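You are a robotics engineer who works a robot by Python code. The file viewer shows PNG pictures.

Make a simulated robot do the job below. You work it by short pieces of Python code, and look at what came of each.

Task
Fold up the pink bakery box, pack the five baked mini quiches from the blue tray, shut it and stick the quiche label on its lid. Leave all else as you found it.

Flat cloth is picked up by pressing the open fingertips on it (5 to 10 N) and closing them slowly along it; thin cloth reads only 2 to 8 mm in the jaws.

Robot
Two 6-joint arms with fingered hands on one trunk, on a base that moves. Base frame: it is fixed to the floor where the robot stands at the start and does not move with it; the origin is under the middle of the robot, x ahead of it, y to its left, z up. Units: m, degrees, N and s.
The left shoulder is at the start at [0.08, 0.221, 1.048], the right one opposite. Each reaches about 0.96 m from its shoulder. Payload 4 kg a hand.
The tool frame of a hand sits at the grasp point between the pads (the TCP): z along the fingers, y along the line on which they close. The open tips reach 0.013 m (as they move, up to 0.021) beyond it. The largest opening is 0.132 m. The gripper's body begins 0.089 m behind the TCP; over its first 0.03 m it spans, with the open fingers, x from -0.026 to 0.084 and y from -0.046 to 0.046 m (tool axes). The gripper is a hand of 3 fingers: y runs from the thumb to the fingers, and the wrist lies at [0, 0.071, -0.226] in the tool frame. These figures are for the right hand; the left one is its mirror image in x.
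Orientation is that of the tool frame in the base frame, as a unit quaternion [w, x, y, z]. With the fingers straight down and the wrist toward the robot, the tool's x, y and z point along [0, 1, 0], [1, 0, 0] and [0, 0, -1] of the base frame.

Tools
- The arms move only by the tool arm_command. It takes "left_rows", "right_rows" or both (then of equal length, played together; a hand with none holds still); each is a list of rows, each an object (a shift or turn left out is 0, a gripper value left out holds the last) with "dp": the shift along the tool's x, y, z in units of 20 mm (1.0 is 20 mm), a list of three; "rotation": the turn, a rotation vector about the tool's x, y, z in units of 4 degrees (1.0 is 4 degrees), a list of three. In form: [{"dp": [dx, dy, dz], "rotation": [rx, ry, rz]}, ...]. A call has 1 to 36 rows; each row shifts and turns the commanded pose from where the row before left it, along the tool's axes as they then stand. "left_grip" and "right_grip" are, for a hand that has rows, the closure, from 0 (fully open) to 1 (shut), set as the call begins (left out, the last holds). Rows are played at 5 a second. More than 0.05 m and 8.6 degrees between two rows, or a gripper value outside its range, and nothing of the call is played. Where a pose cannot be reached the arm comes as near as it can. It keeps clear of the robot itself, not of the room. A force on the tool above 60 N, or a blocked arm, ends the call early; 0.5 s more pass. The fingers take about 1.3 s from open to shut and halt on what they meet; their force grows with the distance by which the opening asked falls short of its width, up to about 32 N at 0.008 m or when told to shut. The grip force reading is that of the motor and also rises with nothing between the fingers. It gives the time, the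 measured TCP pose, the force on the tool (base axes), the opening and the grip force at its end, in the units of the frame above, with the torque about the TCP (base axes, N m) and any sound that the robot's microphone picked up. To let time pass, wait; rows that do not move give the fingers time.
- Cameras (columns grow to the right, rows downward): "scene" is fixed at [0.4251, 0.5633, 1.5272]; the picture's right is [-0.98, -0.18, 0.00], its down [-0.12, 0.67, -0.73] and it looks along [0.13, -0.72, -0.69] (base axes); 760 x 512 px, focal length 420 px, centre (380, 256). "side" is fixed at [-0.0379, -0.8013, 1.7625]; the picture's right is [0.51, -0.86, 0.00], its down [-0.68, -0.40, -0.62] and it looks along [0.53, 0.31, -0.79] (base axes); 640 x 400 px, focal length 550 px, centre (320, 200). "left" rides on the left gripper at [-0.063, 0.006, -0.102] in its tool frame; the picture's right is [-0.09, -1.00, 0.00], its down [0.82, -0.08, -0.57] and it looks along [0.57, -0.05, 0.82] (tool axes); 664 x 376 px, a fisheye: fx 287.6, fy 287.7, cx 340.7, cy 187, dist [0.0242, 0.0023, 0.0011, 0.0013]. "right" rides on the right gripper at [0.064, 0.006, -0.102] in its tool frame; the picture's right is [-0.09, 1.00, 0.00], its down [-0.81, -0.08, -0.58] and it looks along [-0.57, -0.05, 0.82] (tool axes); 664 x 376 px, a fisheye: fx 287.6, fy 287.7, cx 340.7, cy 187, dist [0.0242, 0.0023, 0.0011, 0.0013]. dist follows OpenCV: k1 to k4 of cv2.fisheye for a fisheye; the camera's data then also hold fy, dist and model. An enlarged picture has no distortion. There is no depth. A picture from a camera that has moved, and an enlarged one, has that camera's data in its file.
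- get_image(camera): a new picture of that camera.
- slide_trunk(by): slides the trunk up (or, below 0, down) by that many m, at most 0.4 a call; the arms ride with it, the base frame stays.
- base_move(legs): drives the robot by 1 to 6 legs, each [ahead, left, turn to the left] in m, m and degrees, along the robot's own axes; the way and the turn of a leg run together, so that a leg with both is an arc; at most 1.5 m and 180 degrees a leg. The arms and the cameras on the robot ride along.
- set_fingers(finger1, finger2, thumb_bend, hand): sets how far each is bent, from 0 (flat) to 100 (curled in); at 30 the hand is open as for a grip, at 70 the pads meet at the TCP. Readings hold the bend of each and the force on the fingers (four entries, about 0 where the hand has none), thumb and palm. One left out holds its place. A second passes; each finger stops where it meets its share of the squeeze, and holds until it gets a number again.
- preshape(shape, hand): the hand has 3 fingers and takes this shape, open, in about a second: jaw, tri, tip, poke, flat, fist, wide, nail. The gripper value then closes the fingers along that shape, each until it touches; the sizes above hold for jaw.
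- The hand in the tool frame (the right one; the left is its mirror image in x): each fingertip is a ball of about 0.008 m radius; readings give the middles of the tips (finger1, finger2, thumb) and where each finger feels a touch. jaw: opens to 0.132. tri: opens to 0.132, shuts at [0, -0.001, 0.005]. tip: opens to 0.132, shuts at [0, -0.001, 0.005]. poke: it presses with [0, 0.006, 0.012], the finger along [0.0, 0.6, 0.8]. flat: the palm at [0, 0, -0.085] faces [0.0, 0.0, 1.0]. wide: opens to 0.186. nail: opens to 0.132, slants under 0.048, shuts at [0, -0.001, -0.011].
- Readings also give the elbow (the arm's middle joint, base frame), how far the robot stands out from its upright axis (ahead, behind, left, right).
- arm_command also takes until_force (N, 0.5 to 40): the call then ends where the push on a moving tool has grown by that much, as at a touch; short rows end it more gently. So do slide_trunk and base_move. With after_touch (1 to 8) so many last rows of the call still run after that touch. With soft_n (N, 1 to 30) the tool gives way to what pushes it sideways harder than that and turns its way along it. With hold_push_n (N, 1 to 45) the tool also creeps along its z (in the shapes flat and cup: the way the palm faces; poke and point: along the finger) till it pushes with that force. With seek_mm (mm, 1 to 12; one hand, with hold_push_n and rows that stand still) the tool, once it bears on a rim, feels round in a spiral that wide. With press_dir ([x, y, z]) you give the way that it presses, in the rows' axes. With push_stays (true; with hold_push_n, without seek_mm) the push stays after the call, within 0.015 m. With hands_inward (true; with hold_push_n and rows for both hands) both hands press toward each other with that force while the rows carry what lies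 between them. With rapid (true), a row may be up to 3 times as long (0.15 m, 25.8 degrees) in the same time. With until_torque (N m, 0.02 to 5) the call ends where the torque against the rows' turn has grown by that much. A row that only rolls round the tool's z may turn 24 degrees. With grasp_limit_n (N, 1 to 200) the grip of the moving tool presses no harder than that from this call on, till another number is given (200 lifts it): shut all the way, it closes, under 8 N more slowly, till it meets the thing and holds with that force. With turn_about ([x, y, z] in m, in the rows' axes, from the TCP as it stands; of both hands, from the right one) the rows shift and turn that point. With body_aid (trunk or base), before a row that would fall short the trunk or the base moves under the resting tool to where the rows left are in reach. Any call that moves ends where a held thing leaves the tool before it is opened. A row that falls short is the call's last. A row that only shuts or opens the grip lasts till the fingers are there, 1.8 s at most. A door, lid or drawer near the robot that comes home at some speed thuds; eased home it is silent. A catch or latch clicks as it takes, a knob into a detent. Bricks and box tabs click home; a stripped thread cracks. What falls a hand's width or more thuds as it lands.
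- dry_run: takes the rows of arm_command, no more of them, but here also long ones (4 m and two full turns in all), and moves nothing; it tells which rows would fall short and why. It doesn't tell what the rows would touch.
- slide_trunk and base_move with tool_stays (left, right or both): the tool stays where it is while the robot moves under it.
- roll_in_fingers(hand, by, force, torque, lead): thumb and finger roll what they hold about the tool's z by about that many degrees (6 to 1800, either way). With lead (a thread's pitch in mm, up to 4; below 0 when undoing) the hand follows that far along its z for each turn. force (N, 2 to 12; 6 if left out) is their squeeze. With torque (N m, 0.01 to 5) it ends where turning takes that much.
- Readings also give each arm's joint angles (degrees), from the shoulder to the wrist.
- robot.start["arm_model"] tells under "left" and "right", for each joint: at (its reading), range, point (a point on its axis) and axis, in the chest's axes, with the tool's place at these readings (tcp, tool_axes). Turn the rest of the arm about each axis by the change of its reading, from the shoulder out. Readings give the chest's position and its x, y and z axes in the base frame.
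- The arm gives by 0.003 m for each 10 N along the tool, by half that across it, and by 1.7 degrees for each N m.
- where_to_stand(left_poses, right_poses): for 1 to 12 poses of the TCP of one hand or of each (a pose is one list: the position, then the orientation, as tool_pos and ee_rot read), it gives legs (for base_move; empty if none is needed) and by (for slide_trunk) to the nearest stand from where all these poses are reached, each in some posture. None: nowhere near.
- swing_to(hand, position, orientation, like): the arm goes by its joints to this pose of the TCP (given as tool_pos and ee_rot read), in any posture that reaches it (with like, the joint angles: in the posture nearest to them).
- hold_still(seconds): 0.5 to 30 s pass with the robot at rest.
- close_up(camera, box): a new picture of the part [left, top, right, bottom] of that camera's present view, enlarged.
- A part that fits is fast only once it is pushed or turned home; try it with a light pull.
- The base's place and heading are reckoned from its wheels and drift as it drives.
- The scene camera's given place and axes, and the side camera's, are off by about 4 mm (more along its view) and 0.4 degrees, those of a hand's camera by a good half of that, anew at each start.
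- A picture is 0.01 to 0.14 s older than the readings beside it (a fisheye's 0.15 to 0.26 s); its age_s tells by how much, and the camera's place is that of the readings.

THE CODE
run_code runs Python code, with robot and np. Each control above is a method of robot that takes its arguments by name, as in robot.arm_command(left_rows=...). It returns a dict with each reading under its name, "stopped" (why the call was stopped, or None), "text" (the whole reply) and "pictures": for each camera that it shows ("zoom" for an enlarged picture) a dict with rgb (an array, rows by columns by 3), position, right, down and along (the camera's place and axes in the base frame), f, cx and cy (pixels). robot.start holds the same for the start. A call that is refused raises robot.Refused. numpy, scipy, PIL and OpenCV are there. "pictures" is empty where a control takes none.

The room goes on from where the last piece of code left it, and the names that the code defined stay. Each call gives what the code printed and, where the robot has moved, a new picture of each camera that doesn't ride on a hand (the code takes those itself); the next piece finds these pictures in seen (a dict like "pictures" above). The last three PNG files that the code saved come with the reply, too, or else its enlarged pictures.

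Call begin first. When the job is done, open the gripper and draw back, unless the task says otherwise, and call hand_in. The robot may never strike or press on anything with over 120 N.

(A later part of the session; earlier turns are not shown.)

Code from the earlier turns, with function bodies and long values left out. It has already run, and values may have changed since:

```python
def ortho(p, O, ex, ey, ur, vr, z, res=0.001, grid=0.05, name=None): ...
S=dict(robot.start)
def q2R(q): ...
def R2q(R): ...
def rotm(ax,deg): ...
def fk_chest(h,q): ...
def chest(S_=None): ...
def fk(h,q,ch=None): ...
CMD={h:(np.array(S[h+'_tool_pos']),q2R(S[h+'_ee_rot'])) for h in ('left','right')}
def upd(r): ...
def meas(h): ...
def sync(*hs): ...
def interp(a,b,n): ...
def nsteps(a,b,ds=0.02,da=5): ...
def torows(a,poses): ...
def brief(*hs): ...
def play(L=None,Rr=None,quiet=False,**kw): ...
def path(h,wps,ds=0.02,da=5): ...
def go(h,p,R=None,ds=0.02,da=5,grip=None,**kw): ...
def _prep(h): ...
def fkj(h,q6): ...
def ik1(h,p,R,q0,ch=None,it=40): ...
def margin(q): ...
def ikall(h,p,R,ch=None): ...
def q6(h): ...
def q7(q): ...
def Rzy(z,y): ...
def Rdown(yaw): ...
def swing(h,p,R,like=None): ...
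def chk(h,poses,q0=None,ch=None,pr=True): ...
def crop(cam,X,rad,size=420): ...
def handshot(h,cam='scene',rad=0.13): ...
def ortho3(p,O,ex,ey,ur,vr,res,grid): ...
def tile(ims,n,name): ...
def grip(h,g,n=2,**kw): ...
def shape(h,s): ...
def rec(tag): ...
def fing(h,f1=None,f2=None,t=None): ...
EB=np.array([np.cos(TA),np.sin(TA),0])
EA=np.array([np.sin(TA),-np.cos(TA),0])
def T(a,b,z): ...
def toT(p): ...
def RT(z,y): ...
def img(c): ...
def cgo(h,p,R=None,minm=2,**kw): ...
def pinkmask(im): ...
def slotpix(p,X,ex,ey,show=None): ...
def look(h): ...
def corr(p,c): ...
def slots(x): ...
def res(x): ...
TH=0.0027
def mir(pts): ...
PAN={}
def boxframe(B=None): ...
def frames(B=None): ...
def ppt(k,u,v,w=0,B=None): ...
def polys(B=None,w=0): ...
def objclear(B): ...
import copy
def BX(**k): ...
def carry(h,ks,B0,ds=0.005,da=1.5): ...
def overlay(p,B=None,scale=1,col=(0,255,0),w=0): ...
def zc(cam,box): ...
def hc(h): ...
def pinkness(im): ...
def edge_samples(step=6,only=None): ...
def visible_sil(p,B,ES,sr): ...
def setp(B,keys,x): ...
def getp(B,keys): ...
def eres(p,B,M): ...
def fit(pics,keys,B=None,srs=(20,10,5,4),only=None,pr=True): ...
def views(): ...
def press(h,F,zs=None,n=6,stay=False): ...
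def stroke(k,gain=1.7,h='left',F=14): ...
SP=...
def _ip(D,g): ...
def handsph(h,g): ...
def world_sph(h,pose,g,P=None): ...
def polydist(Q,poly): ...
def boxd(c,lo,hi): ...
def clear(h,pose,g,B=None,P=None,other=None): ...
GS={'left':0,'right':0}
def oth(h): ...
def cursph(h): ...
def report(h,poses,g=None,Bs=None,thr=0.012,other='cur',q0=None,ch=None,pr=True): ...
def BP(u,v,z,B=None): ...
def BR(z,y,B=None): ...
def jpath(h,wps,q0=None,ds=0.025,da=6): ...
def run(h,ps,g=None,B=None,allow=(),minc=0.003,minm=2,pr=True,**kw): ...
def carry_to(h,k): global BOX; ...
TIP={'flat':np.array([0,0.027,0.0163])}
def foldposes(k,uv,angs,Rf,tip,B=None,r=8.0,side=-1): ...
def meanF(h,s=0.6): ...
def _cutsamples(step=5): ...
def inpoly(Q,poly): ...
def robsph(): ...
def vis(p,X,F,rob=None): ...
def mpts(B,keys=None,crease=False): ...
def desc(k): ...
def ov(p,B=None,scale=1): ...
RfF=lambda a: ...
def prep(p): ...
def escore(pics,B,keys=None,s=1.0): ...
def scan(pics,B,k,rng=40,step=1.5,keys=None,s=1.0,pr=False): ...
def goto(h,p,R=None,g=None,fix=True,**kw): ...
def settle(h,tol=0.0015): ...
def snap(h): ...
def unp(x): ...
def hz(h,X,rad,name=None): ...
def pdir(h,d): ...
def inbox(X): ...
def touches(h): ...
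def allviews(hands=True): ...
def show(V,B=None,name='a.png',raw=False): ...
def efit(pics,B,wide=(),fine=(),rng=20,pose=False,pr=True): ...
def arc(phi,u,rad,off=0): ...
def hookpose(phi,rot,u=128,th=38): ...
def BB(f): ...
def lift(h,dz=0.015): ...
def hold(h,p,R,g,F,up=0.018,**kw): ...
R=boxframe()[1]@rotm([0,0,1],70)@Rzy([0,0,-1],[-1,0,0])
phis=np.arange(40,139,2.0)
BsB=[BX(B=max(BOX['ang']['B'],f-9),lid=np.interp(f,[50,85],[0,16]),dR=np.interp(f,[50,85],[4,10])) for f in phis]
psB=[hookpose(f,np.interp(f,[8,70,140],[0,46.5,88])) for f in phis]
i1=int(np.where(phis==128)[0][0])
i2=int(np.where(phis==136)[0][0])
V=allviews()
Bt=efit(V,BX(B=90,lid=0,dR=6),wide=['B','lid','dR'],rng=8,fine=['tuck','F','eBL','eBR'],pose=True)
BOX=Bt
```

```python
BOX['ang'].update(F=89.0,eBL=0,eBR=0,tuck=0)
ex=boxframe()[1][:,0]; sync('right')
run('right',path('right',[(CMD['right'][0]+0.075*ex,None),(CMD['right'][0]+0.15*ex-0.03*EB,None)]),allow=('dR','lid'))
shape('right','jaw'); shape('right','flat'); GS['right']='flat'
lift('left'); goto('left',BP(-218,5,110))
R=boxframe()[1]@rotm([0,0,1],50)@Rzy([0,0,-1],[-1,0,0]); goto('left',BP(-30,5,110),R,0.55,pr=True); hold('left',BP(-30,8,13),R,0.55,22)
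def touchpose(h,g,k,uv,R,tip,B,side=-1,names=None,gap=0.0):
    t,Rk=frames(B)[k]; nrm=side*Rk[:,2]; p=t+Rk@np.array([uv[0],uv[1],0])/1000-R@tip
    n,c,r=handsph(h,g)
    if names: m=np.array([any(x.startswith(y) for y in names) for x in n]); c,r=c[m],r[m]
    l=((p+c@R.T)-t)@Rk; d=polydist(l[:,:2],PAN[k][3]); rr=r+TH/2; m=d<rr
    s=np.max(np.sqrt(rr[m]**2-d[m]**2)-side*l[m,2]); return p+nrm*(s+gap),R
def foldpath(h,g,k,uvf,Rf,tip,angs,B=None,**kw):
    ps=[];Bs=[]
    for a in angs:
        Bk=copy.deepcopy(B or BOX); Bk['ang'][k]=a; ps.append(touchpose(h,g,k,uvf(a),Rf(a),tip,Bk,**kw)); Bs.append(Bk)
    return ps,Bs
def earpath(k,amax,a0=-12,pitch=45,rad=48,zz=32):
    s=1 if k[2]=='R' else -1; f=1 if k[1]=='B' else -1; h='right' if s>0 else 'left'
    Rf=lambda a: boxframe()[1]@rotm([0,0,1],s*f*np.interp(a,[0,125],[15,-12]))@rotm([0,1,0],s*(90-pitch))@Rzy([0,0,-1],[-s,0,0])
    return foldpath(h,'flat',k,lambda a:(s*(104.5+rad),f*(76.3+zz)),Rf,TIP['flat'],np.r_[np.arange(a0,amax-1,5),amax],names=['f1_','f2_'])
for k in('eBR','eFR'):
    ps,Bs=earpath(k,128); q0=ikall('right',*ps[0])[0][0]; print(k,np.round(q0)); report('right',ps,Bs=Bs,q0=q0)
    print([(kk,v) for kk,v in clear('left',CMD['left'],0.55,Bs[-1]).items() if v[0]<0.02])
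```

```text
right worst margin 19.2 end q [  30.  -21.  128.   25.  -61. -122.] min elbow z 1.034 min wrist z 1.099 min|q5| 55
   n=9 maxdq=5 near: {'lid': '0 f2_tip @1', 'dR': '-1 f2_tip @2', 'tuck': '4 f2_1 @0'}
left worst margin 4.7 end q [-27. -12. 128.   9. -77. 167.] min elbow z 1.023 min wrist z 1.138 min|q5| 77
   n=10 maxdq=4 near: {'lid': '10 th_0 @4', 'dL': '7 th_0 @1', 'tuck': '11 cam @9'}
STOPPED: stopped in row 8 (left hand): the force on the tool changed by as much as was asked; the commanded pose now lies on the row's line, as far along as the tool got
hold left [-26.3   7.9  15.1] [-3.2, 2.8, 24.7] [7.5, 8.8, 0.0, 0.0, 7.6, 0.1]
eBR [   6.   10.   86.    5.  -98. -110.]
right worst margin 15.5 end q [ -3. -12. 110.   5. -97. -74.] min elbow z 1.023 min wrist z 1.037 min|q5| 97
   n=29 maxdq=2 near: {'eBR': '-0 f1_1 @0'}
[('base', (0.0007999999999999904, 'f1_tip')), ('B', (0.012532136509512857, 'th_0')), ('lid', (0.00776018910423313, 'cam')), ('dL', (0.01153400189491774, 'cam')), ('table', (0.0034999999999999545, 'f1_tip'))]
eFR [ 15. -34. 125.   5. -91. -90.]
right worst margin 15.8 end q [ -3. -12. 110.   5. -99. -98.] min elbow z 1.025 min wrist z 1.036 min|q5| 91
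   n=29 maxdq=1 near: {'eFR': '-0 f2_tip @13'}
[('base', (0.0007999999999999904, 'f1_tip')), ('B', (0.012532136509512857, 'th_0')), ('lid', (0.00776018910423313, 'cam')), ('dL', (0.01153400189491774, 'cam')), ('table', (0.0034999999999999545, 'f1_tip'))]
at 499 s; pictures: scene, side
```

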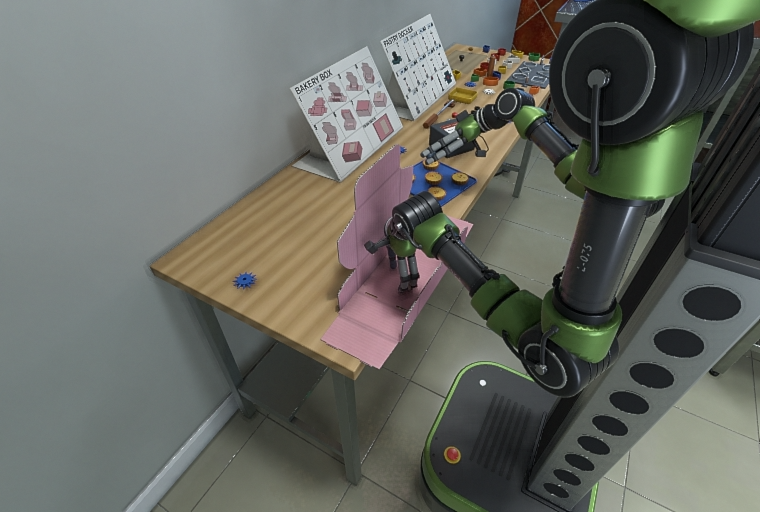

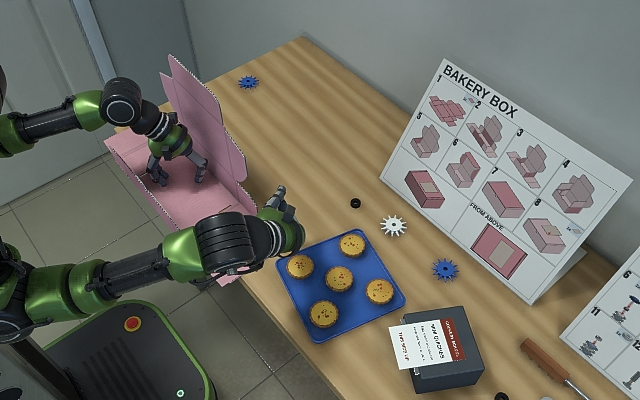

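```python
def views(): return zc('scene',[250,135,560,375]),zc('side',[60,45,380,300])
V=allviews(); BOX=efit(V,BOX,pose=True,fine=['B','eBR'])
ps,Bs=earpath('eBR',128); pre=(ps[0][0]+0.06*ex+[0,0,0.04],ps[0][1])
goto('right',*pre,pr=True); goto('right',*ps[0])
for a,b in((0,12),(12,22),(22,len(ps))):
    r=play(Rr=ps[a:b]); print(Bs[b-1]['ang']['eBR'],meanF('right'))
V=allviews(); Bt=efit(V,Bs[-1],wide=['eBR'],rng=12,fine=['B']); show(V,Bt)
play(Rr=ps[17:][::-1])
V=allviews(); Bt=efit(V,BX(eBR=95),wide=['eBR'],rng=18,fine=['B']); show(V,Bt,'b.png')
```

```text
efit {'a': 294.9, 'b': 33.5, 'yaw': -0.0, 'B': 90.1, 'eBR': 1.8}
right worst margin 10.6 end q [  13.   12.   89.    5. -104. -117.] min elbow z 1.023 min wrist z 1.077 min|q5| 66
   n=12 maxdq=5 near: {}
43 (array([1.6, 2.6, 1.3]), [0.0, 0.0, 0.1, 0.1, 0.1, 0.1])
93 (array([-0.3, -1.4, -0.5]), [0.0, 0.0, 0.0, 0.0, 0.0, 0.0])
128 (array([ 1.7, -1. , -0.3]), [0.0, 5.6, 0.0, 0.0, 0.0, 0.1])
efit {'eBR': 121.7, 'B': 92.6}
efit {'eBR': 96.2, 'B': 91.6}
at 518 s; pictures: scene, side, a.png, b.png
```

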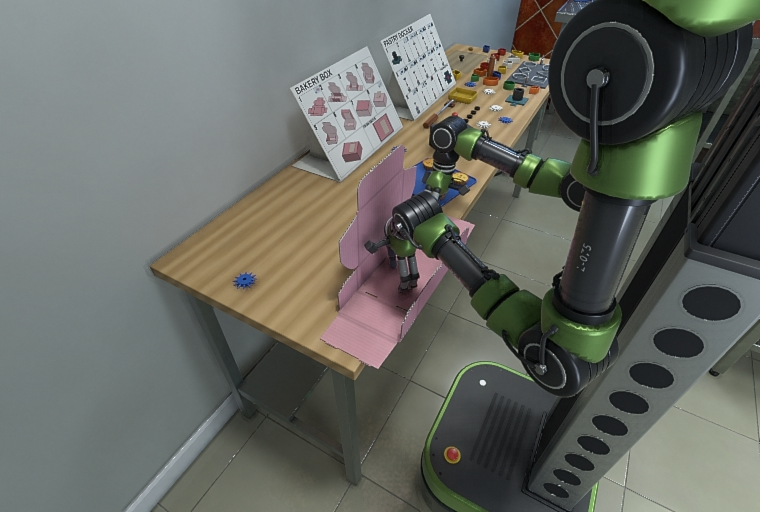

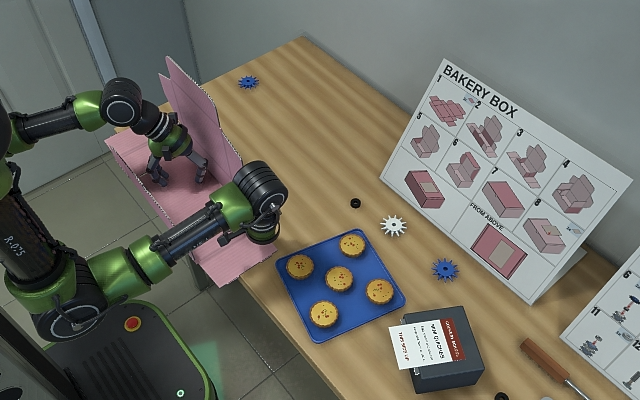

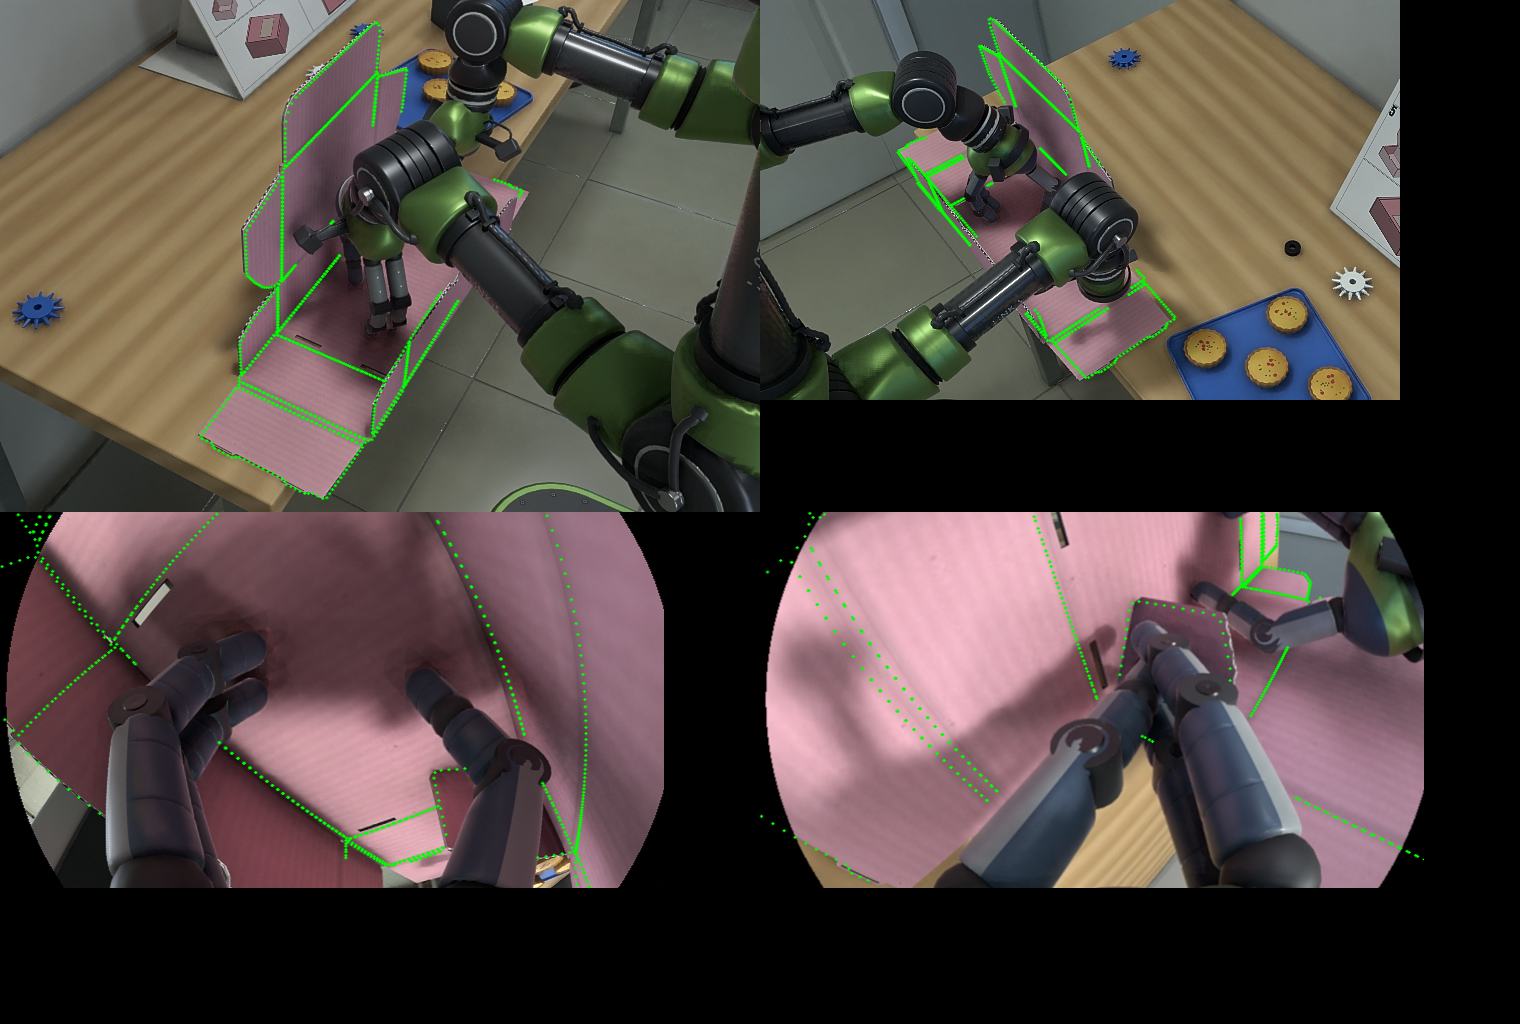

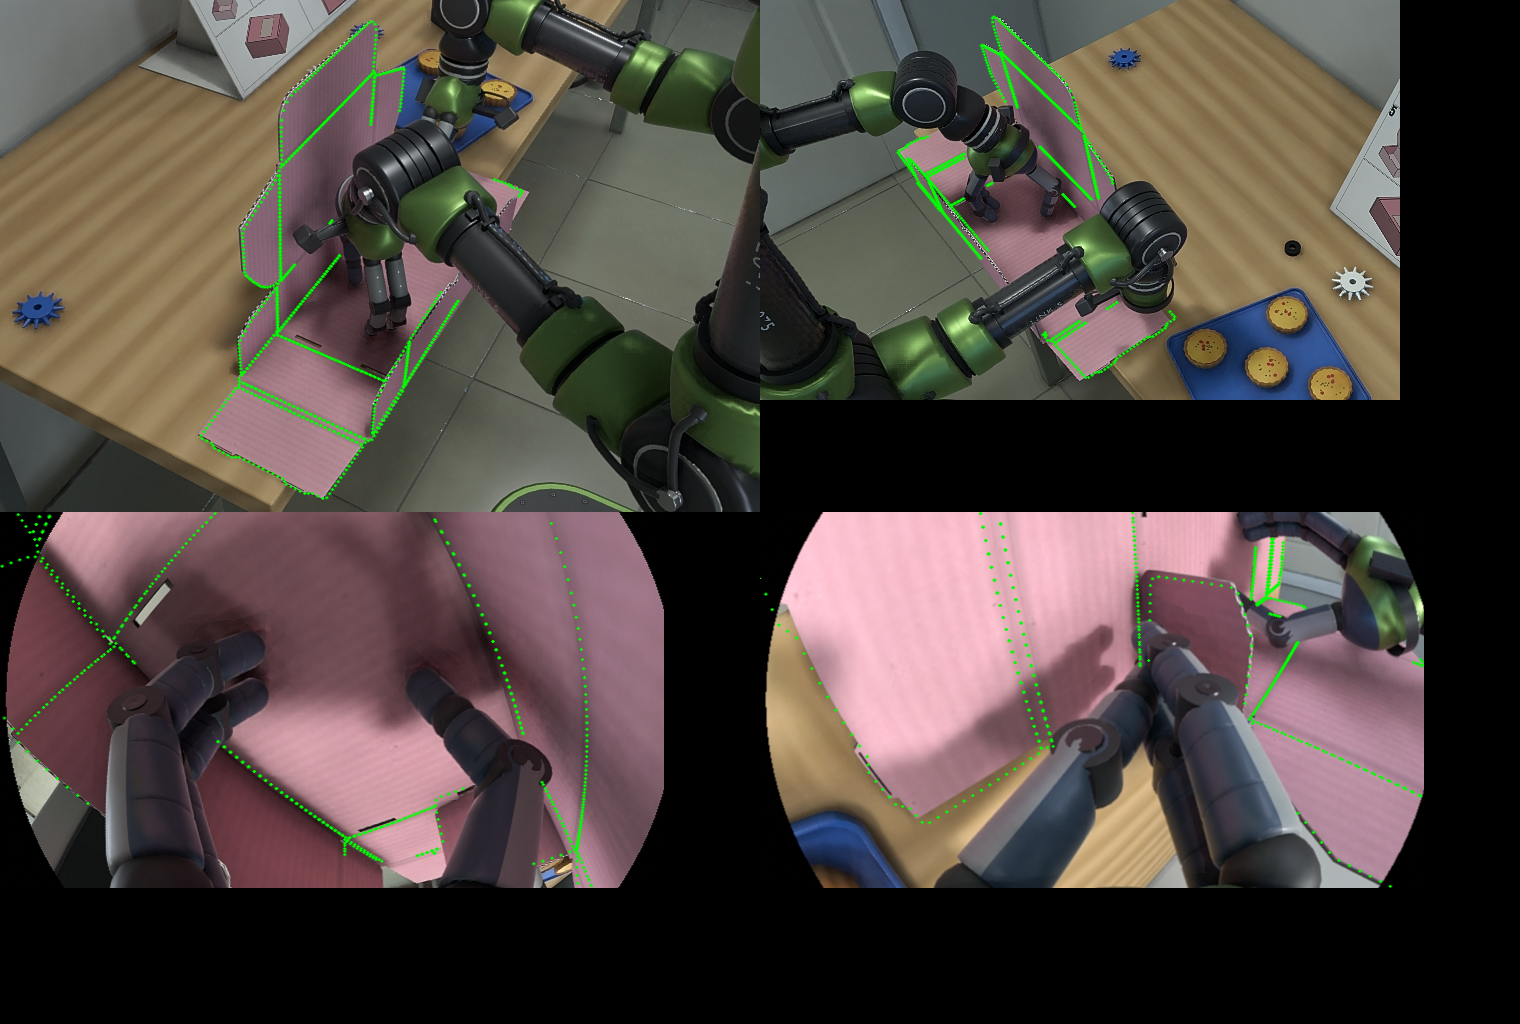

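```python
BOX['ang'].update(eBR=94,B=91)
run('right',path('right',[(CMD['right'][0]+0.07*ex+[0,0,0.04]-0.02*EB,None)]),allow=('eBR',),pr=False)
V=allviews(); BOX=efit(V,BOX,pose=True,fine=['B','eBR','F','eFR']); show(V)
ps,Bs=earpath('eFR',129); pre=(ps[0][0]+0.06*ex+[0,0,0.05],ps[0][1])
goto('right',CMD['right'][0]+0.03*ex+[0,0,0.01]); goto('right',*pre,pr=True); goto('right',*ps[0])
report('right',ps,Bs=Bs)
for a,b in((0,12),(12,22),(22,len(ps))):
    r=play(Rr=ps[a:b]); print(Bs[b-1]['ang']['eFR'],meanF('right'))
play(Rr=ps[17:][::-1]); BOX['ang']['eFR']=94
run('right',path('right',[(CMD['right'][0]+0.07*ex+[0,0,0.05]+0.02*EB,None)]),allow=('eFR',),pr=False)
V=allviews(); BOX=efit(V,BOX,pose=True,wide=['eFR'],rng=12,fine=['B','eBR','F']); show(V,name='b.png')
```

```text
efit {'a': 293.0, 'b': 31.7, 'yaw': -0.9, 'B': 91.1, 'eBR': 88.6, 'F': 89.4, 'eFR': 9.9}
right worst margin 6.3 end q [  33.  -31.  132.    5. -102. -106.] min elbow z 1.023 min wrist z 1.086 min|q5| 102
   n=7 maxdq=4 near: {}
LARGE ERROR right [ 0.0329 -0.0189  0.0004]
LARGE ERROR right [ 0.0129 -0.0756  0.0502]
right worst margin 16.0 end q [ -4. -12. 111.   5. -99. -97.] min elbow z 1.025 min wrist z 1.036 min|q5| 91
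   n=29 maxdq=1 near: {'eBR': '5 f2_1 @27', 'eFR': '-0 f2_tip @8'}
Traceback (most recent call last):
  File "code60", line 8, in <module>
    r=play(Rr=ps[a:b]); print(Bs[b-1]['ang']['eFR'],meanF('right'))
  File "code7", line 29, in play
    r=upd(robot.arm_command(**a,**kw))
          ~~~~~~~~~~~~~~~~~^^^^^^^^^^
Refused: row 1 steps farther than a row can; nothing moved
at 524 s; pictures: scene, side, a.png
```

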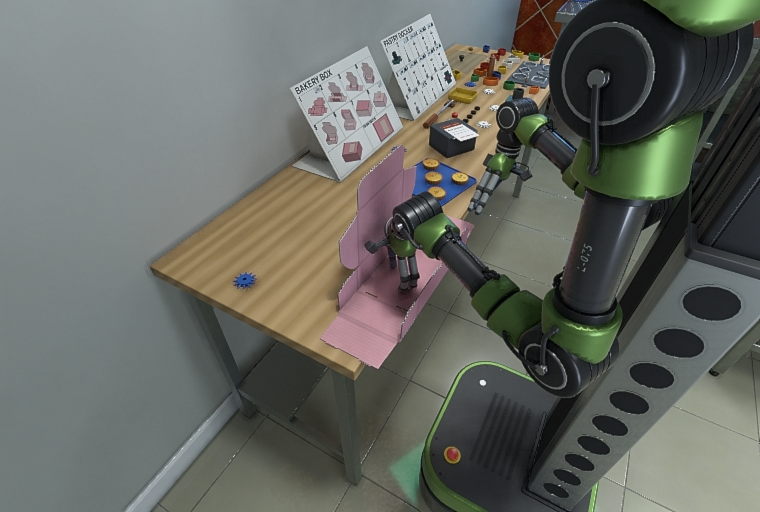

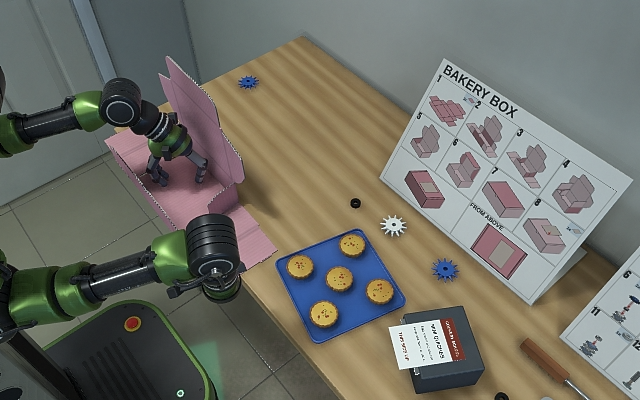

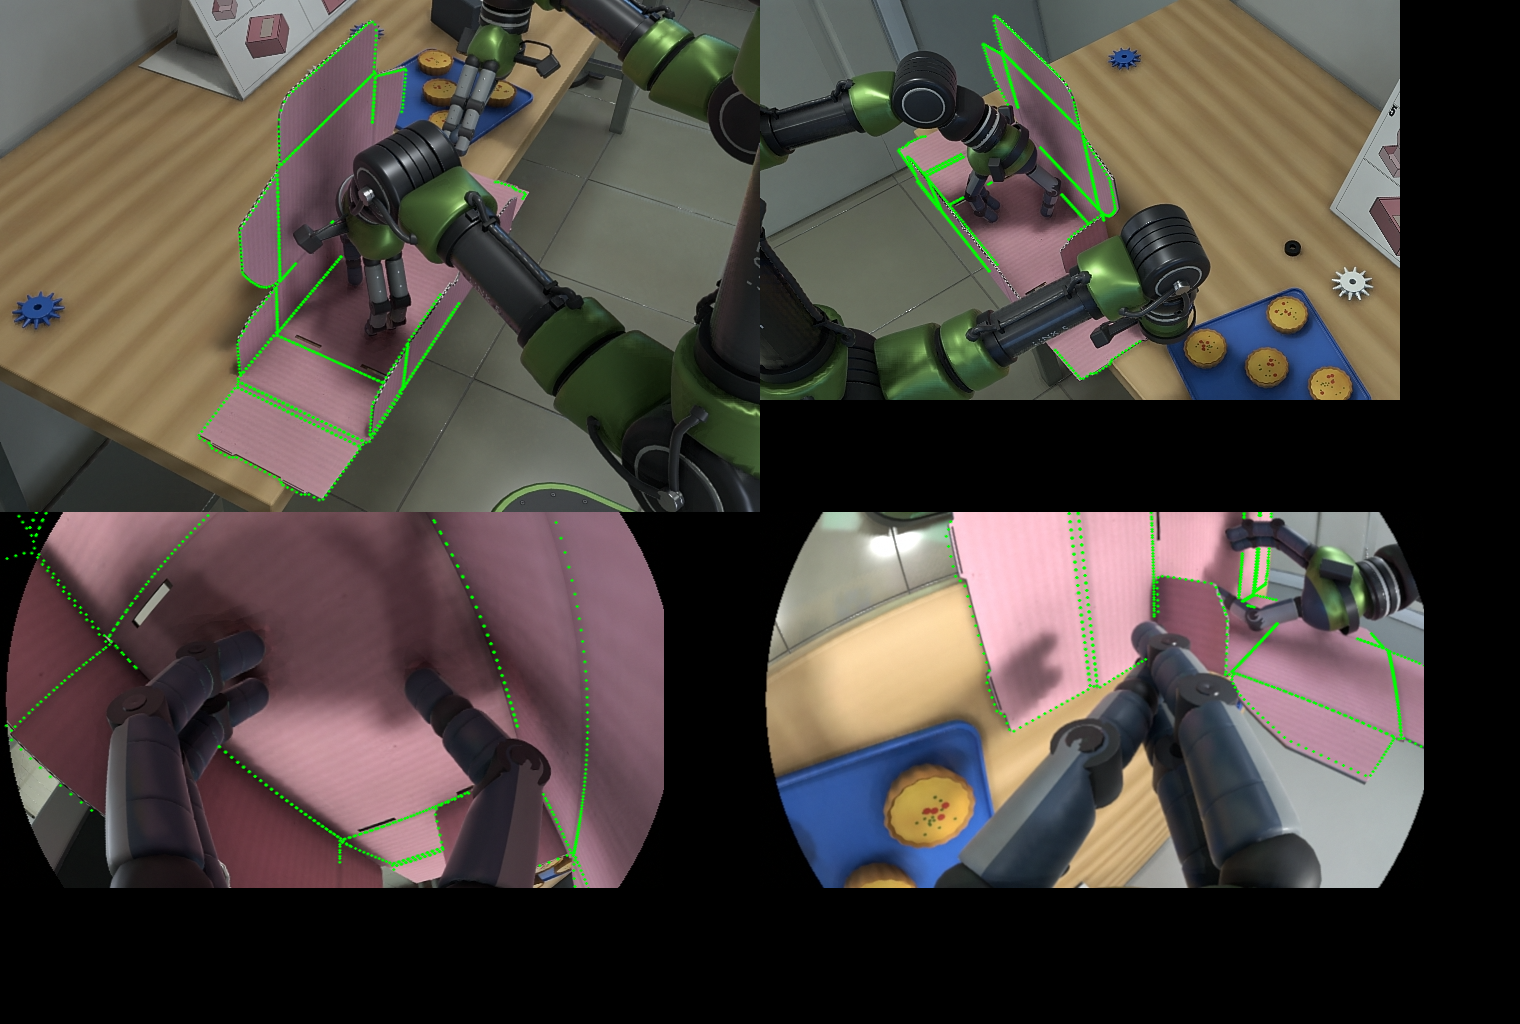

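```python
print(S['text']); brief()
tg=path('right',[ps[0]])
print(robot.dry_run(right_rows=torows(CMD['right'],tg))['text'])
```

```text
clock: 523.6
left_tool_pos: [0.4978, -0.1253, 0.8155]
left_ee_rot: [0.002, -0.259, 0.966, 0.001]
left_wrist_force: [-2.2, 1.8, 21.8]
left_still pressing with: 22
left_torque: [0.43, 0.35, -0.05]
left_width: 0.0596
left_grip_force: 0.0
left_shape: jaw
left_bend: [52.0, 52.0, 52.0]
left_finger forces: [6.5, 10.8, 0.0, 0.0, 4.4, 0.1]
left_fingertips: [[-0.0129, 0.0383, 0.0055], [0.0113, 0.0372, 0.005], [0.0003, -0.0391, 0.0038]]
left_touch: [[-0.0101, 0.0391, 0.0129], [0.0121, 0.0381, 0.014], [0.0022, -0.0431, 0.0143]]
left_joint angles: [-26.6, -14.3, 0.0, 113.4, 10.0, -60.4, 164.2]
left_elbow: [0.2238, 0.1814, 1.0248]
right_tool_pos: [0.3234, -0.347, 0.8771]
right_ee_rot: [0.101, 0.246, 0.89, 0.37]
right_wrist_force: [0.2, 0.1, -0.2]
right_torque: [-0.02, 0.0, 0.01]
right_width: 0.0001
right_grip_force: 0.0
right_shape: flat
right_bend: [58.0, 58.0, 0.0]
right_finger forces: [0.0, 0.0, 0.0, 0.0, 0.1, 0.0]
right_fingertips: [[0.0127, 0.02, 0.0164], [-0.0122, 0.0187, 0.016], [0.0, 0.0203, 0.0031]]
right_joint angles: [28.4, -23.7, 0.0, 127.6, 5.0, -105.4, -105.8]
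right_elbow: [0.0392, -0.19, 1.0401]
right hand out of reach, approached as far as the arm can: row 1 (row 1: the arm would meet the robot's body; short by 0.018 m and 1.0 degrees)
right joints allow a turn about the tool's z of: [10.0, 0.0]
trunk travel left (down, up): [-0.651, 0.189]
robot x, y, heading: [0.1131, -0.0384, -19.4]
stands out: [0.453, 0.29, 0.317, 0.384]
chest position: [0.1125, -0.0401, 1.3992]
chest axes: [[0.943, -0.3327, 0.0008], [0.3327, 0.943, 0.0003], [-0.0009, 0.0, 1.0]]
left p [ 0.4978 -0.1253  0.8155] err mm [ 0.9  1.5 -2.5] aerr 0.3 F [-2.2, 1.8, 21.8] w 0.0596 ff [6.5, 10.8, 0.0, 0.0, 4.4, 0.1] q [-26.6, -14.3, 0.0, 113.4, 10.0, -60.4, 164.2]
right p [ 0.3234 -0.347   0.8771] err mm [0. 0. 0.] aerr 0.0 F [0.2, 0.1, -0.2] w 0.0001 ff [0.0, 0.0, 0.0, 0.0, 0.1, 0.0] q [28.4, -23.7, 0.0, 127.6, 5.0, -105.4, -105.8]
right hand would fall short: row 1, 2, 3, 4, 5 (row 1: the arm would meet the robot's body; short by 0.018 m and 1.0 degrees; the last pose is in reach with the trunk moved by 0.15 m; with body_aid the robot looks for a place from which the rows are in reach)
right fingertips at the last pose, as now bent (base frame): [[0.314, -0.245, 0.829], [0.334, -0.26, 0.828], [0.319, -0.26, 0.838]]
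at 524 s; pictures: scene, side
```

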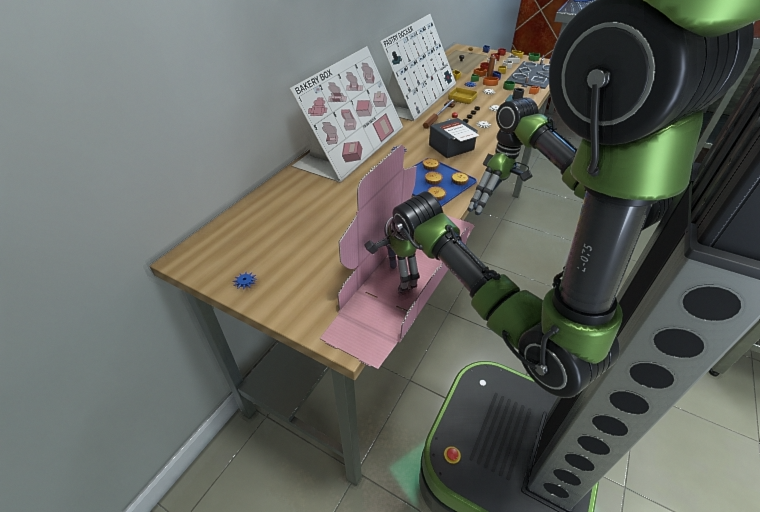

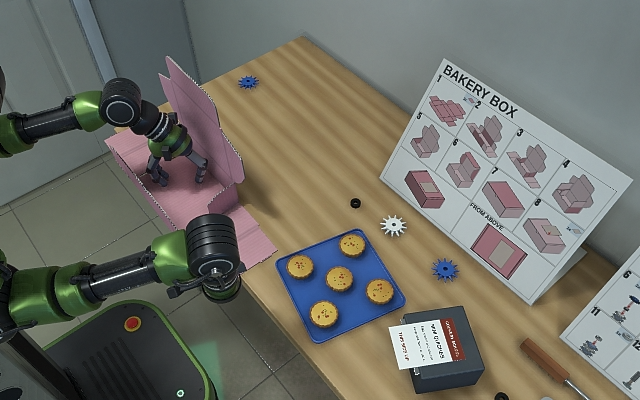

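```python
def dry(h,ps):
    n=len(ps); idx=np.unique(np.linspace(0,n-1,min(n,36)).round().astype(int)); t=robot.dry_run(**{h+'_rows':torows(CMD[h],[ps[i] for i in idx])})['text']
    return [l for l in t.split('\n') if 'short' in l]
_play0=play
def play(L=None,Rr=None,**kw):
    P={h:v for h,v in(('left',L),('right',Rr)) if v is not None}
    n=max(len(v) for v in P.values())
    for h in P: P[h]=list(P[h])+[P[h][-1]]*(n-len(P[h]))
    for i in range(0,n,36):
        a={h+'_rows':torows(CMD[h],P[h][i:i+36]) for h in P}
        r=upd(robot.arm_command(**a,**kw))
        for h in P: CMD[h]=P[h][i:i+36][-1]
        for l in r['text'].split('\n'):
            if any(w in l.lower() for w in('sound','click','thud','crack','heard')): print('SOUND:',l)
        bad=[l for l in r['text'].split('\n') if 'out of reach' in l or 'blocked' in l]
        if bad: sync(*P.keys()); raise RuntimeError(str(bad))
        if r['stopped']:
            if 'as much as was asked' not in r['stopped']: print('STOPPED:',r['stopped'])
            sync(*P.keys()); break
    return r
def run(h,ps,g=None,B=None,allow=(),minc=0.003,minm=2,pr=True,**kw):
    w,best,o=report(h,ps,g,B,pr=pr)
    bad={k:v for k,v in best.items() if v[0]<minc and k not in allow}
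    if w<minm or bad: raise RuntimeError('not played: margin %.0f, %s'%(w,bad))
    d=dry(h,ps)
    if d: raise RuntimeError('not played: %s'%d)
    if g is not None and not isinstance(g,str) and g!=GS[h]: kw[h+'_grip']=float(g); GS[h]=g
    return play(**{('L' if h=='left' else 'Rr'):ps},**kw)
BOX['ang'].update(eFR=0)
lift('left'); goto('left',BP(-35,-5,115))
r=upd(robot.base_move(legs=[[-0.11,0,0]])); print(r['stopped'],S['robot x, y, heading'])
r=upd(robot.slide_trunk(by=0.07)); sync(); print(toT(S['chest position'])); brief()
V=allviews(); BOX=efit(V[:2],BOX,pose=True,fine=['B','eBR','F','eFR','eFL','eBL','dR']); show(V)
```

```text
None [0.0104, -0.0073, -19.5]
[ 0.315  -0.4586  1.4673]
left p [ 0.3824 -0.0745  0.9865] err mm [0. 0. 0.] aerr 0.0 F [0.0, -0.5, -0.6] w 0.06 ff [0.0, 0.0, 0.0, 0.0, 0.0, 0.1] q [-26.2, -14.0, 0.0, 130.5, 9.0, -77.7, 167.3]
right p [ 0.2192 -0.3102  0.944 ] err mm [0. 0. 0.] aerr 0.0 F [0.6, 0.4, -0.3] w 0.0001 ff [0.1, 0.0, 0.1, 0.0, 0.0, 0.0] q [28.5, -23.8, 0.0, 127.7, 5.0, -105.5, -105.4]
efit {'a': 294.2, 'b': 31.8, 'yaw': -1.0, 'B': 91.2, 'eBR': 85.9, 'F': 87.5, 'eFR': 3.0, 'eFL': -1.4, 'eBL': -0.2, 'dR': 1.9}
at 531 s; pictures: scene, side, a.png
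```

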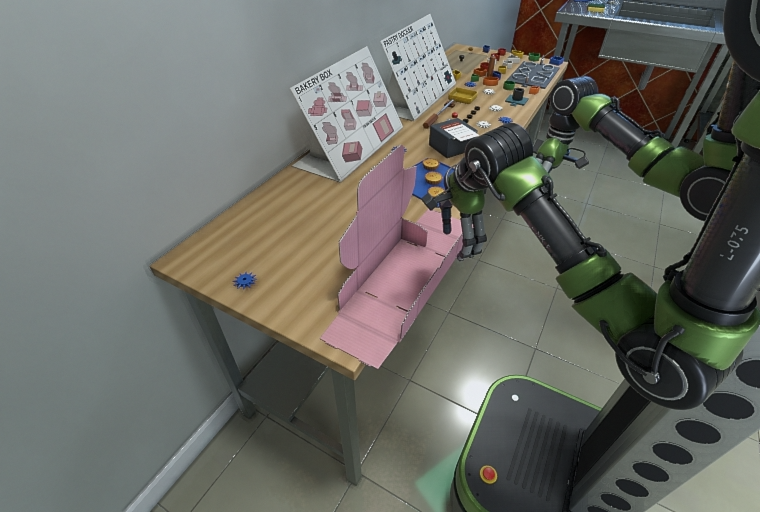

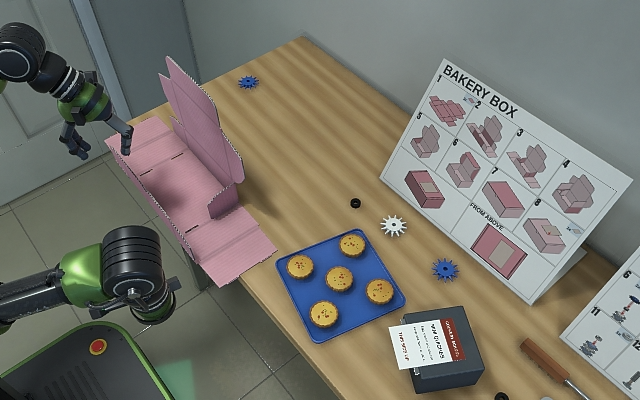

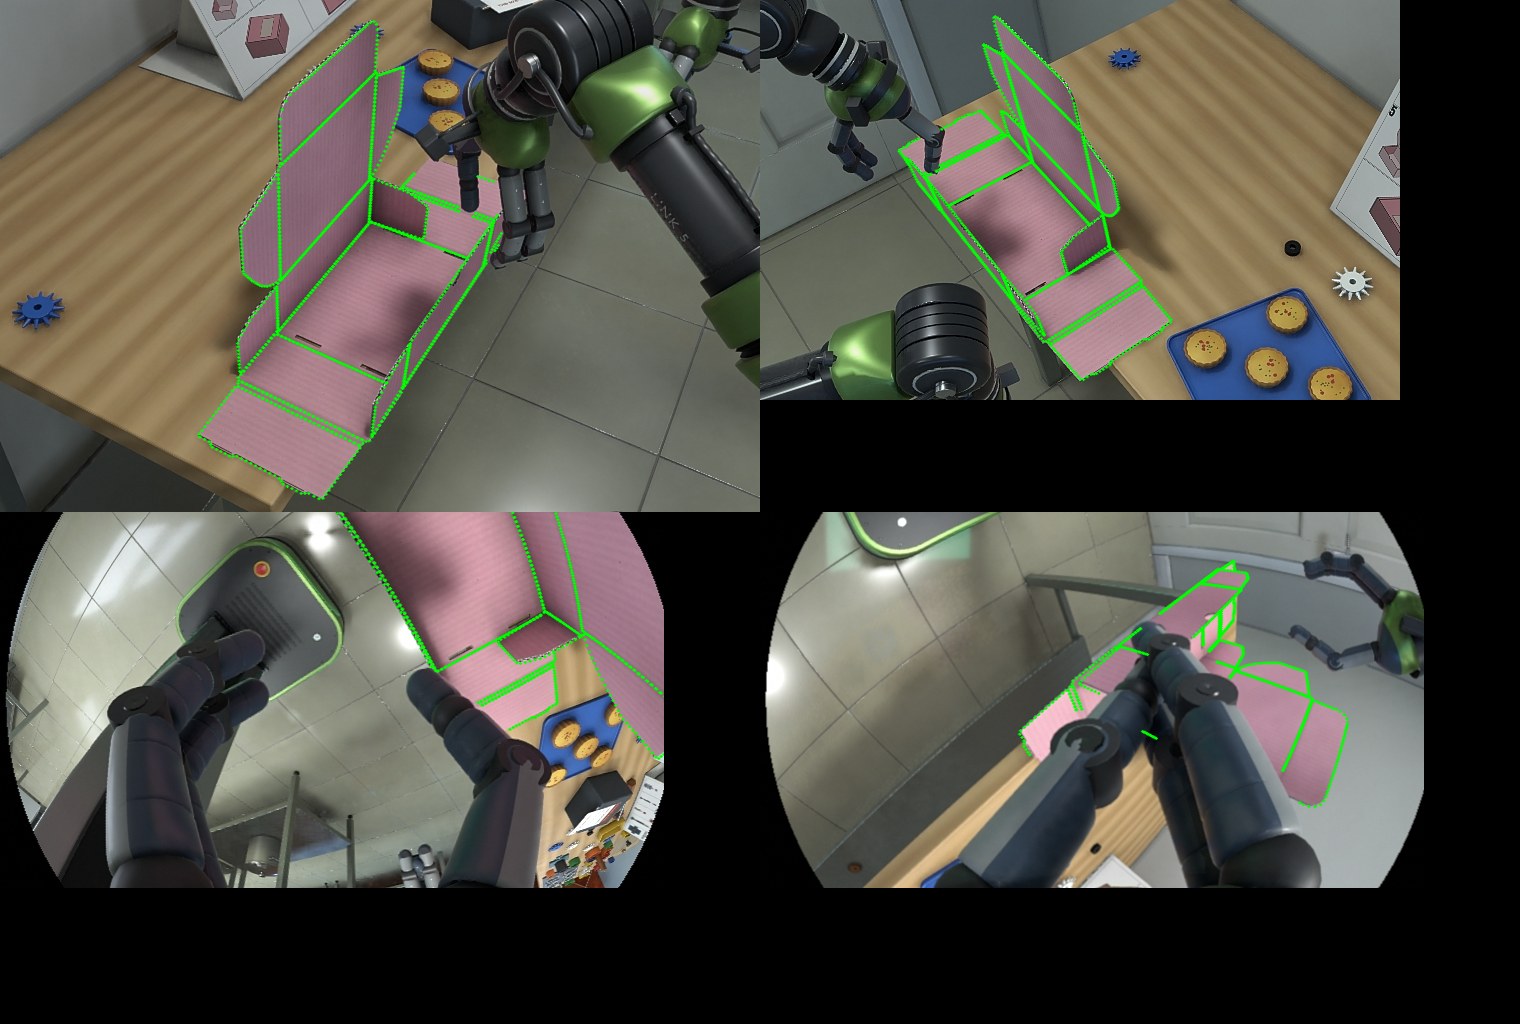

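```python
def setflat(h):
    y=float(np.mean([S[h+'_fingertips'][i][1] for i in(0,1)])); z=float(np.mean([S[h+'_fingertips'][i][2] for i in(0,1)])); t=S[h+'_fingertips'][2]
    SP['flat']=([(0.031-(0.027-y)*0.3,-0.034),(0.029-(0.027-y)*0.6,0.0),(y,z)],[(-0.005,-0.044),(0.011,-0.016),(t[1],t[2])]); TIP['flat']=np.array([0,y,z]); print('flat tip',TIP['flat'])
setflat('right'); BOX['ang'].update(F=89,eFR=0,eFL=0,eBL=0,eBR=87,dR=4)
RhL=boxframe()[1]@rotm([0,0,1],48)@Rzy([0,0,-1],[-1,0,0]); goto('left',BP(-32,4,115),RhL,0.5); hold('left',BP(-32,6,13),RhL,0.5,24)
ex=boxframe()[1][:,0]
ps,Bs=earpath('eFR',131); pre=(ps[0][0]+0.05*ex+[0,0,0.04],ps[0][1])
goto('right',*pre,pr=True); goto('right',*ps[0])
run('right',ps+[ps[-1]]*2,B=Bs+[Bs[-1]]*2,allow=('eFR',),minc=0.001); print(meanF('right'))
play(Rr=ps[17:][::-1]); BOX['ang']['eFR']=95
run('right',path('right',[(CMD['right'][0]+0.03*ex,None)]),allow=('eFR',),pr=False)
ps,Bs=earpath('eBR',131,a0=72); goto('right',*ps[0])
run('right',ps+[ps[-1]]*2,B=Bs+[Bs[-1]]*2,allow=('eBR',),minc=0.001); print(meanF('right'))
play(Rr=ps[::-1]); BOX['ang']['eBR']=95
goto('right',BP(215,-10,80),allow=('eBR',))
V=allviews(); BOX=efit(V,BOX,pose=True,wide=['eFR','eBR'],rng=12,fine=['B','F','dR']); show(V)
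```

```text
flat tip [0.     0.0193 0.0162]
hold left [-31.3   6.2  13.8] [-3.7, 4.3, 23.5] [8.2, 7.9, 0.0, 0.0, 7.9, 0.1]
right worst margin 11.4 end q [ 18. -16. 109.   5. -94. -91.] min elbow z 1.097 min wrist z 1.082 min|q5| 94
   n=6 maxdq=3 near: {}
right worst margin 26.7 end q [ -3.   5.  82.   5. -88. -98.] min elbow z 1.091 min wrist z 1.042 min|q5| 86
   n=32 maxdq=1 near: {'eBR': '6 f2_1 @25', 'eFR': '-0 f2_tip @9'}
(array([ 1.3, -0.2,  0.1]), [0.0, 0.0, 0.1, 0.0, 0.1, 0.1])
right worst margin 29.4 end q [ -4.   5.  81.   5. -85. -74.] min elbow z 1.099 min wrist z 1.041 min|q5| 85
   n=15 maxdq=2 near: {'eBR': '-0 f2_tip @12', 'eFR': '8 f1_1 @11'}
(array([ 0.5, -0.7,  0.4]), [0.0, 0.0, 0.0, 0.0, 0.0, 0.0])
efit {'a': 293.0, 'b': 32.5, 'yaw': -0.9, 'eFR': 92.4, 'eBR': 96.9, 'B': 90.5, 'F': 89.3, 'dR': 1.5}
at 567 s; pictures: scene, side, a.png
```

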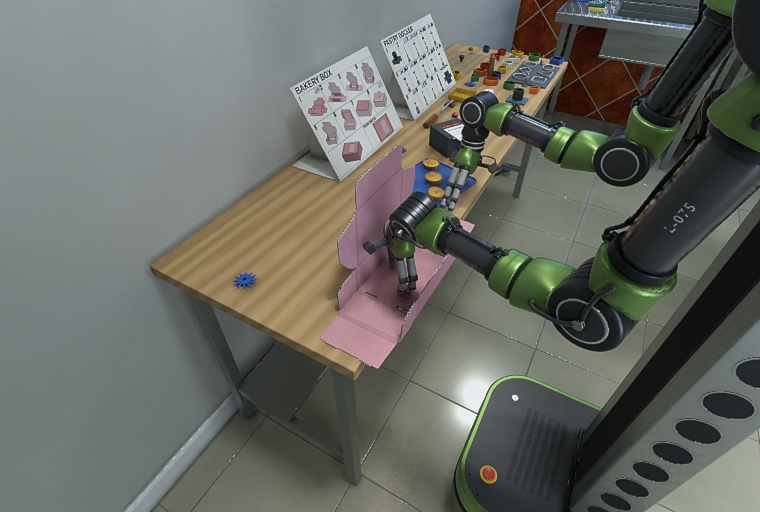

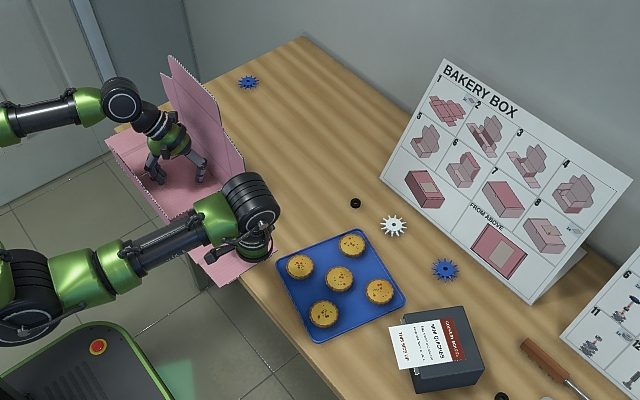

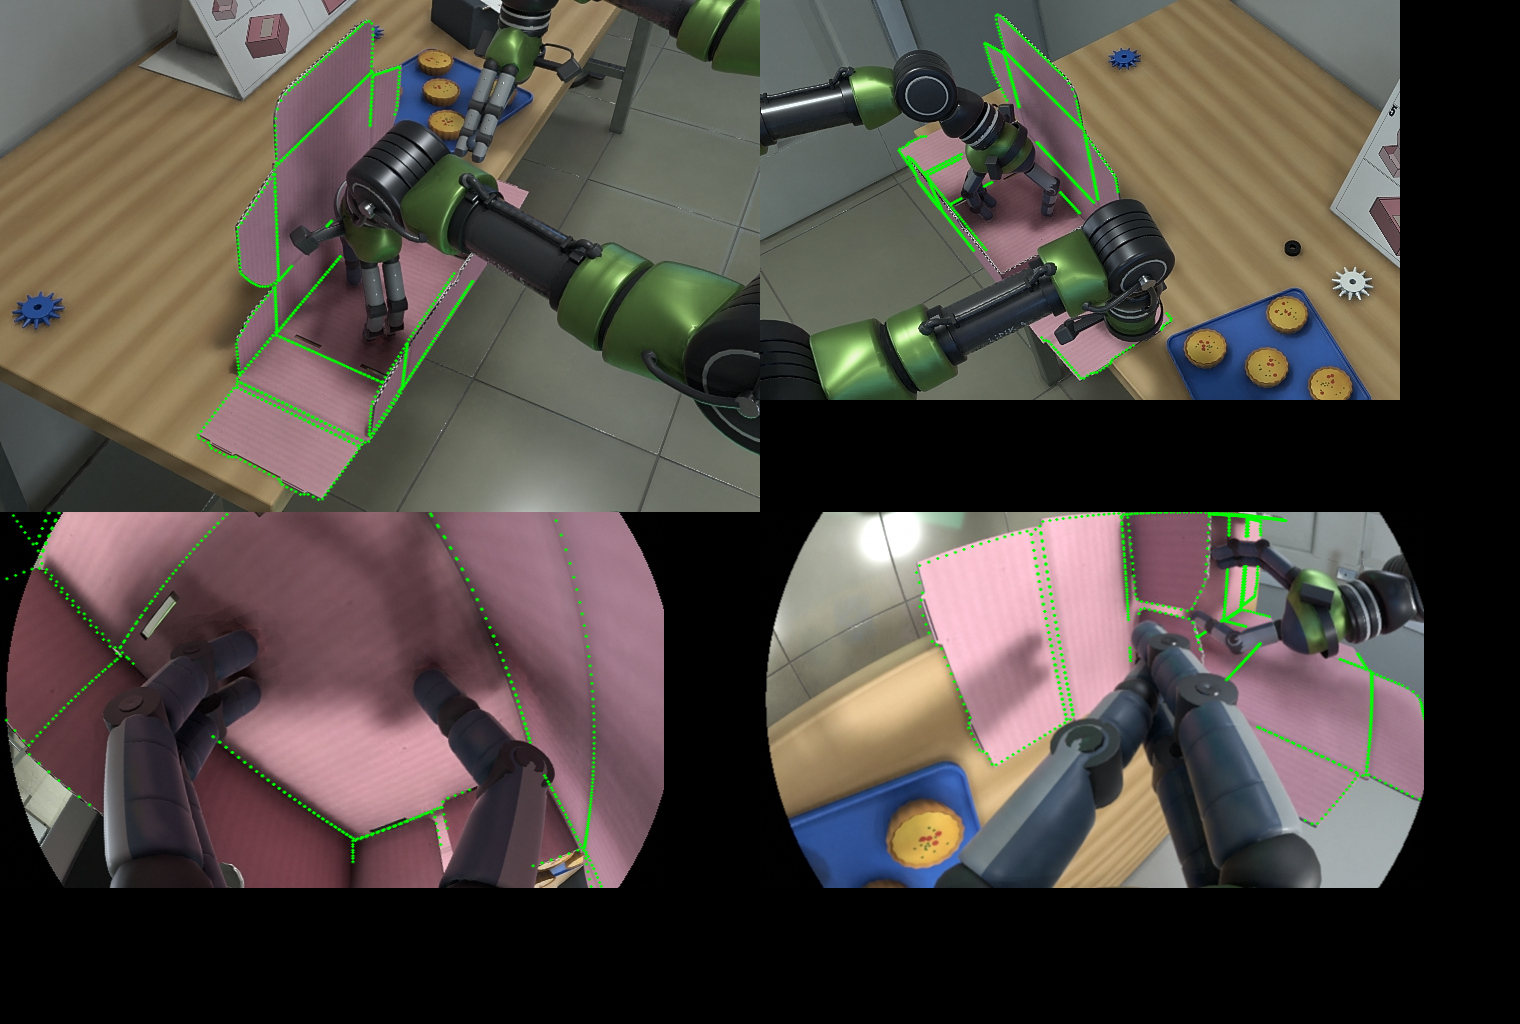

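```python
def sidepath(n,angs,B=None):
    s=1 if n=='R' else -1; h='right' if s>0 else 'left'
    Rf=lambda a: boxframe()[1]@rotm([0,1,0],-s*np.interp(a,[0,90],[0,35]))@rotm([0,0,1],-s*0)@rotm([1,0,0],-np.interp(a,[0,15,60],[-3,0,12]))@Rzy([0,1,0],[0,0,1])
    return foldpath(h,'flat','S'+n,lambda a:(s*np.interp(a,[0,60],[164,160]),np.interp(a,[0,25,45],[-56,-56,-38])),Rf,TIP['flat'],angs,B=B,names=['f1_','f2_'])
ps,Bs=sidepath('R',np.r_[np.arange(-8,88,4),88,90]); pre=(ps[0][0]-0.05*EB,ps[0][1])
a=jpath('right',[(pre[0]+[0,0,0.07]-0.03*EB+0.02*EA,pre[1]),pre]); w,_,o=report('right',a); print(dry('right',a))
report('right',ps,Bs=Bs,q0=o[-1][0]);
for al in range(40,91,5):
    B=BX(SR=al); F=frames(B); X=mpts(B,['SR','TR','IR'])[0]; out=[]
    for k in('dR','lid','eBR','eFR'):
        l=(X-F[k][0])@F[k][1]; out.append(round(np.hypot(polydist(l[:,:2],PAN[k][3]),l[:,2]).min()*1000,1))
    print(al,out)
```

```text
right worst margin 22.6 end q [-55. -19.  59.  94.  41. -54.] min elbow z 1.092 min wrist z 0.817 min|q5| 3
   n=32 maxdq=7 near: {'F': '-5 palm @12', 'eFR': '7 palm @9', 'other': '-31 f2_tip/palm @9'}
['right hand would fall short: row 13, 14, 15, 16 (row 13: the arm would meet the other arm; short by 0.01 m and 4.0 degrees; another posture of the arm reaches the last pose; with body_aid the robot looks for a place from which the rows are in reach)']
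right worst margin 33.5 end q [ -48.  -18.   86.  127.   72. -124.] min elbow z 1.097 min wrist z 0.817 min|q5| 29
   n=26 maxdq=6 near: {'F': '4 f1_1 @25', 'eFR': '4 f1_1 @25', 'SR': '-0 f1_1 @18', 'TR': '2 f2_1 @2', 'IR': '6 f2_1 @2', 'table': '9 f1_tip @13'}
40 [np.float64(57.3), np.float64(63.3), np.float64(5.9), np.float64(5.8)]
45 [np.float64(50.8), np.float64(59.7), np.float64(5.7), np.float64(5.7)]
50 [np.float64(43.1), np.float64(55.6), np.float64(5.5), np.float64(5.5)]
55 [np.float64(34.5), np.float64(51.2), np.float64(5.3), np.float64(5.3)]
60 [np.float64(23.7), np.float64(46.3), np.float64(5.1), np.float64(5.0)]
65 [np.float64(11.0), np.float64(41.0), np.float64(4.8), np.float64(4.8)]
70 [np.float64(2.5), np.float64(35.5), np.float64(4.6), np.float64(4.6)]
75 [np.float64(1.9), np.float64(29.7), np.float64(4.4), np.float64(4.4)]
80 [np.float64(1.7), np.float64(23.7), np.float64(4.2), np.float64(4.2)]
85 [np.float64(1.7), np.float64(17.5), np.float64(4.0), np.float64(3.9)]
90 [np.float64(1.8), np.float64(11.2), np.float64(3.7), np.float64(3.5)]
at 567 s; pictures: scene, side
```

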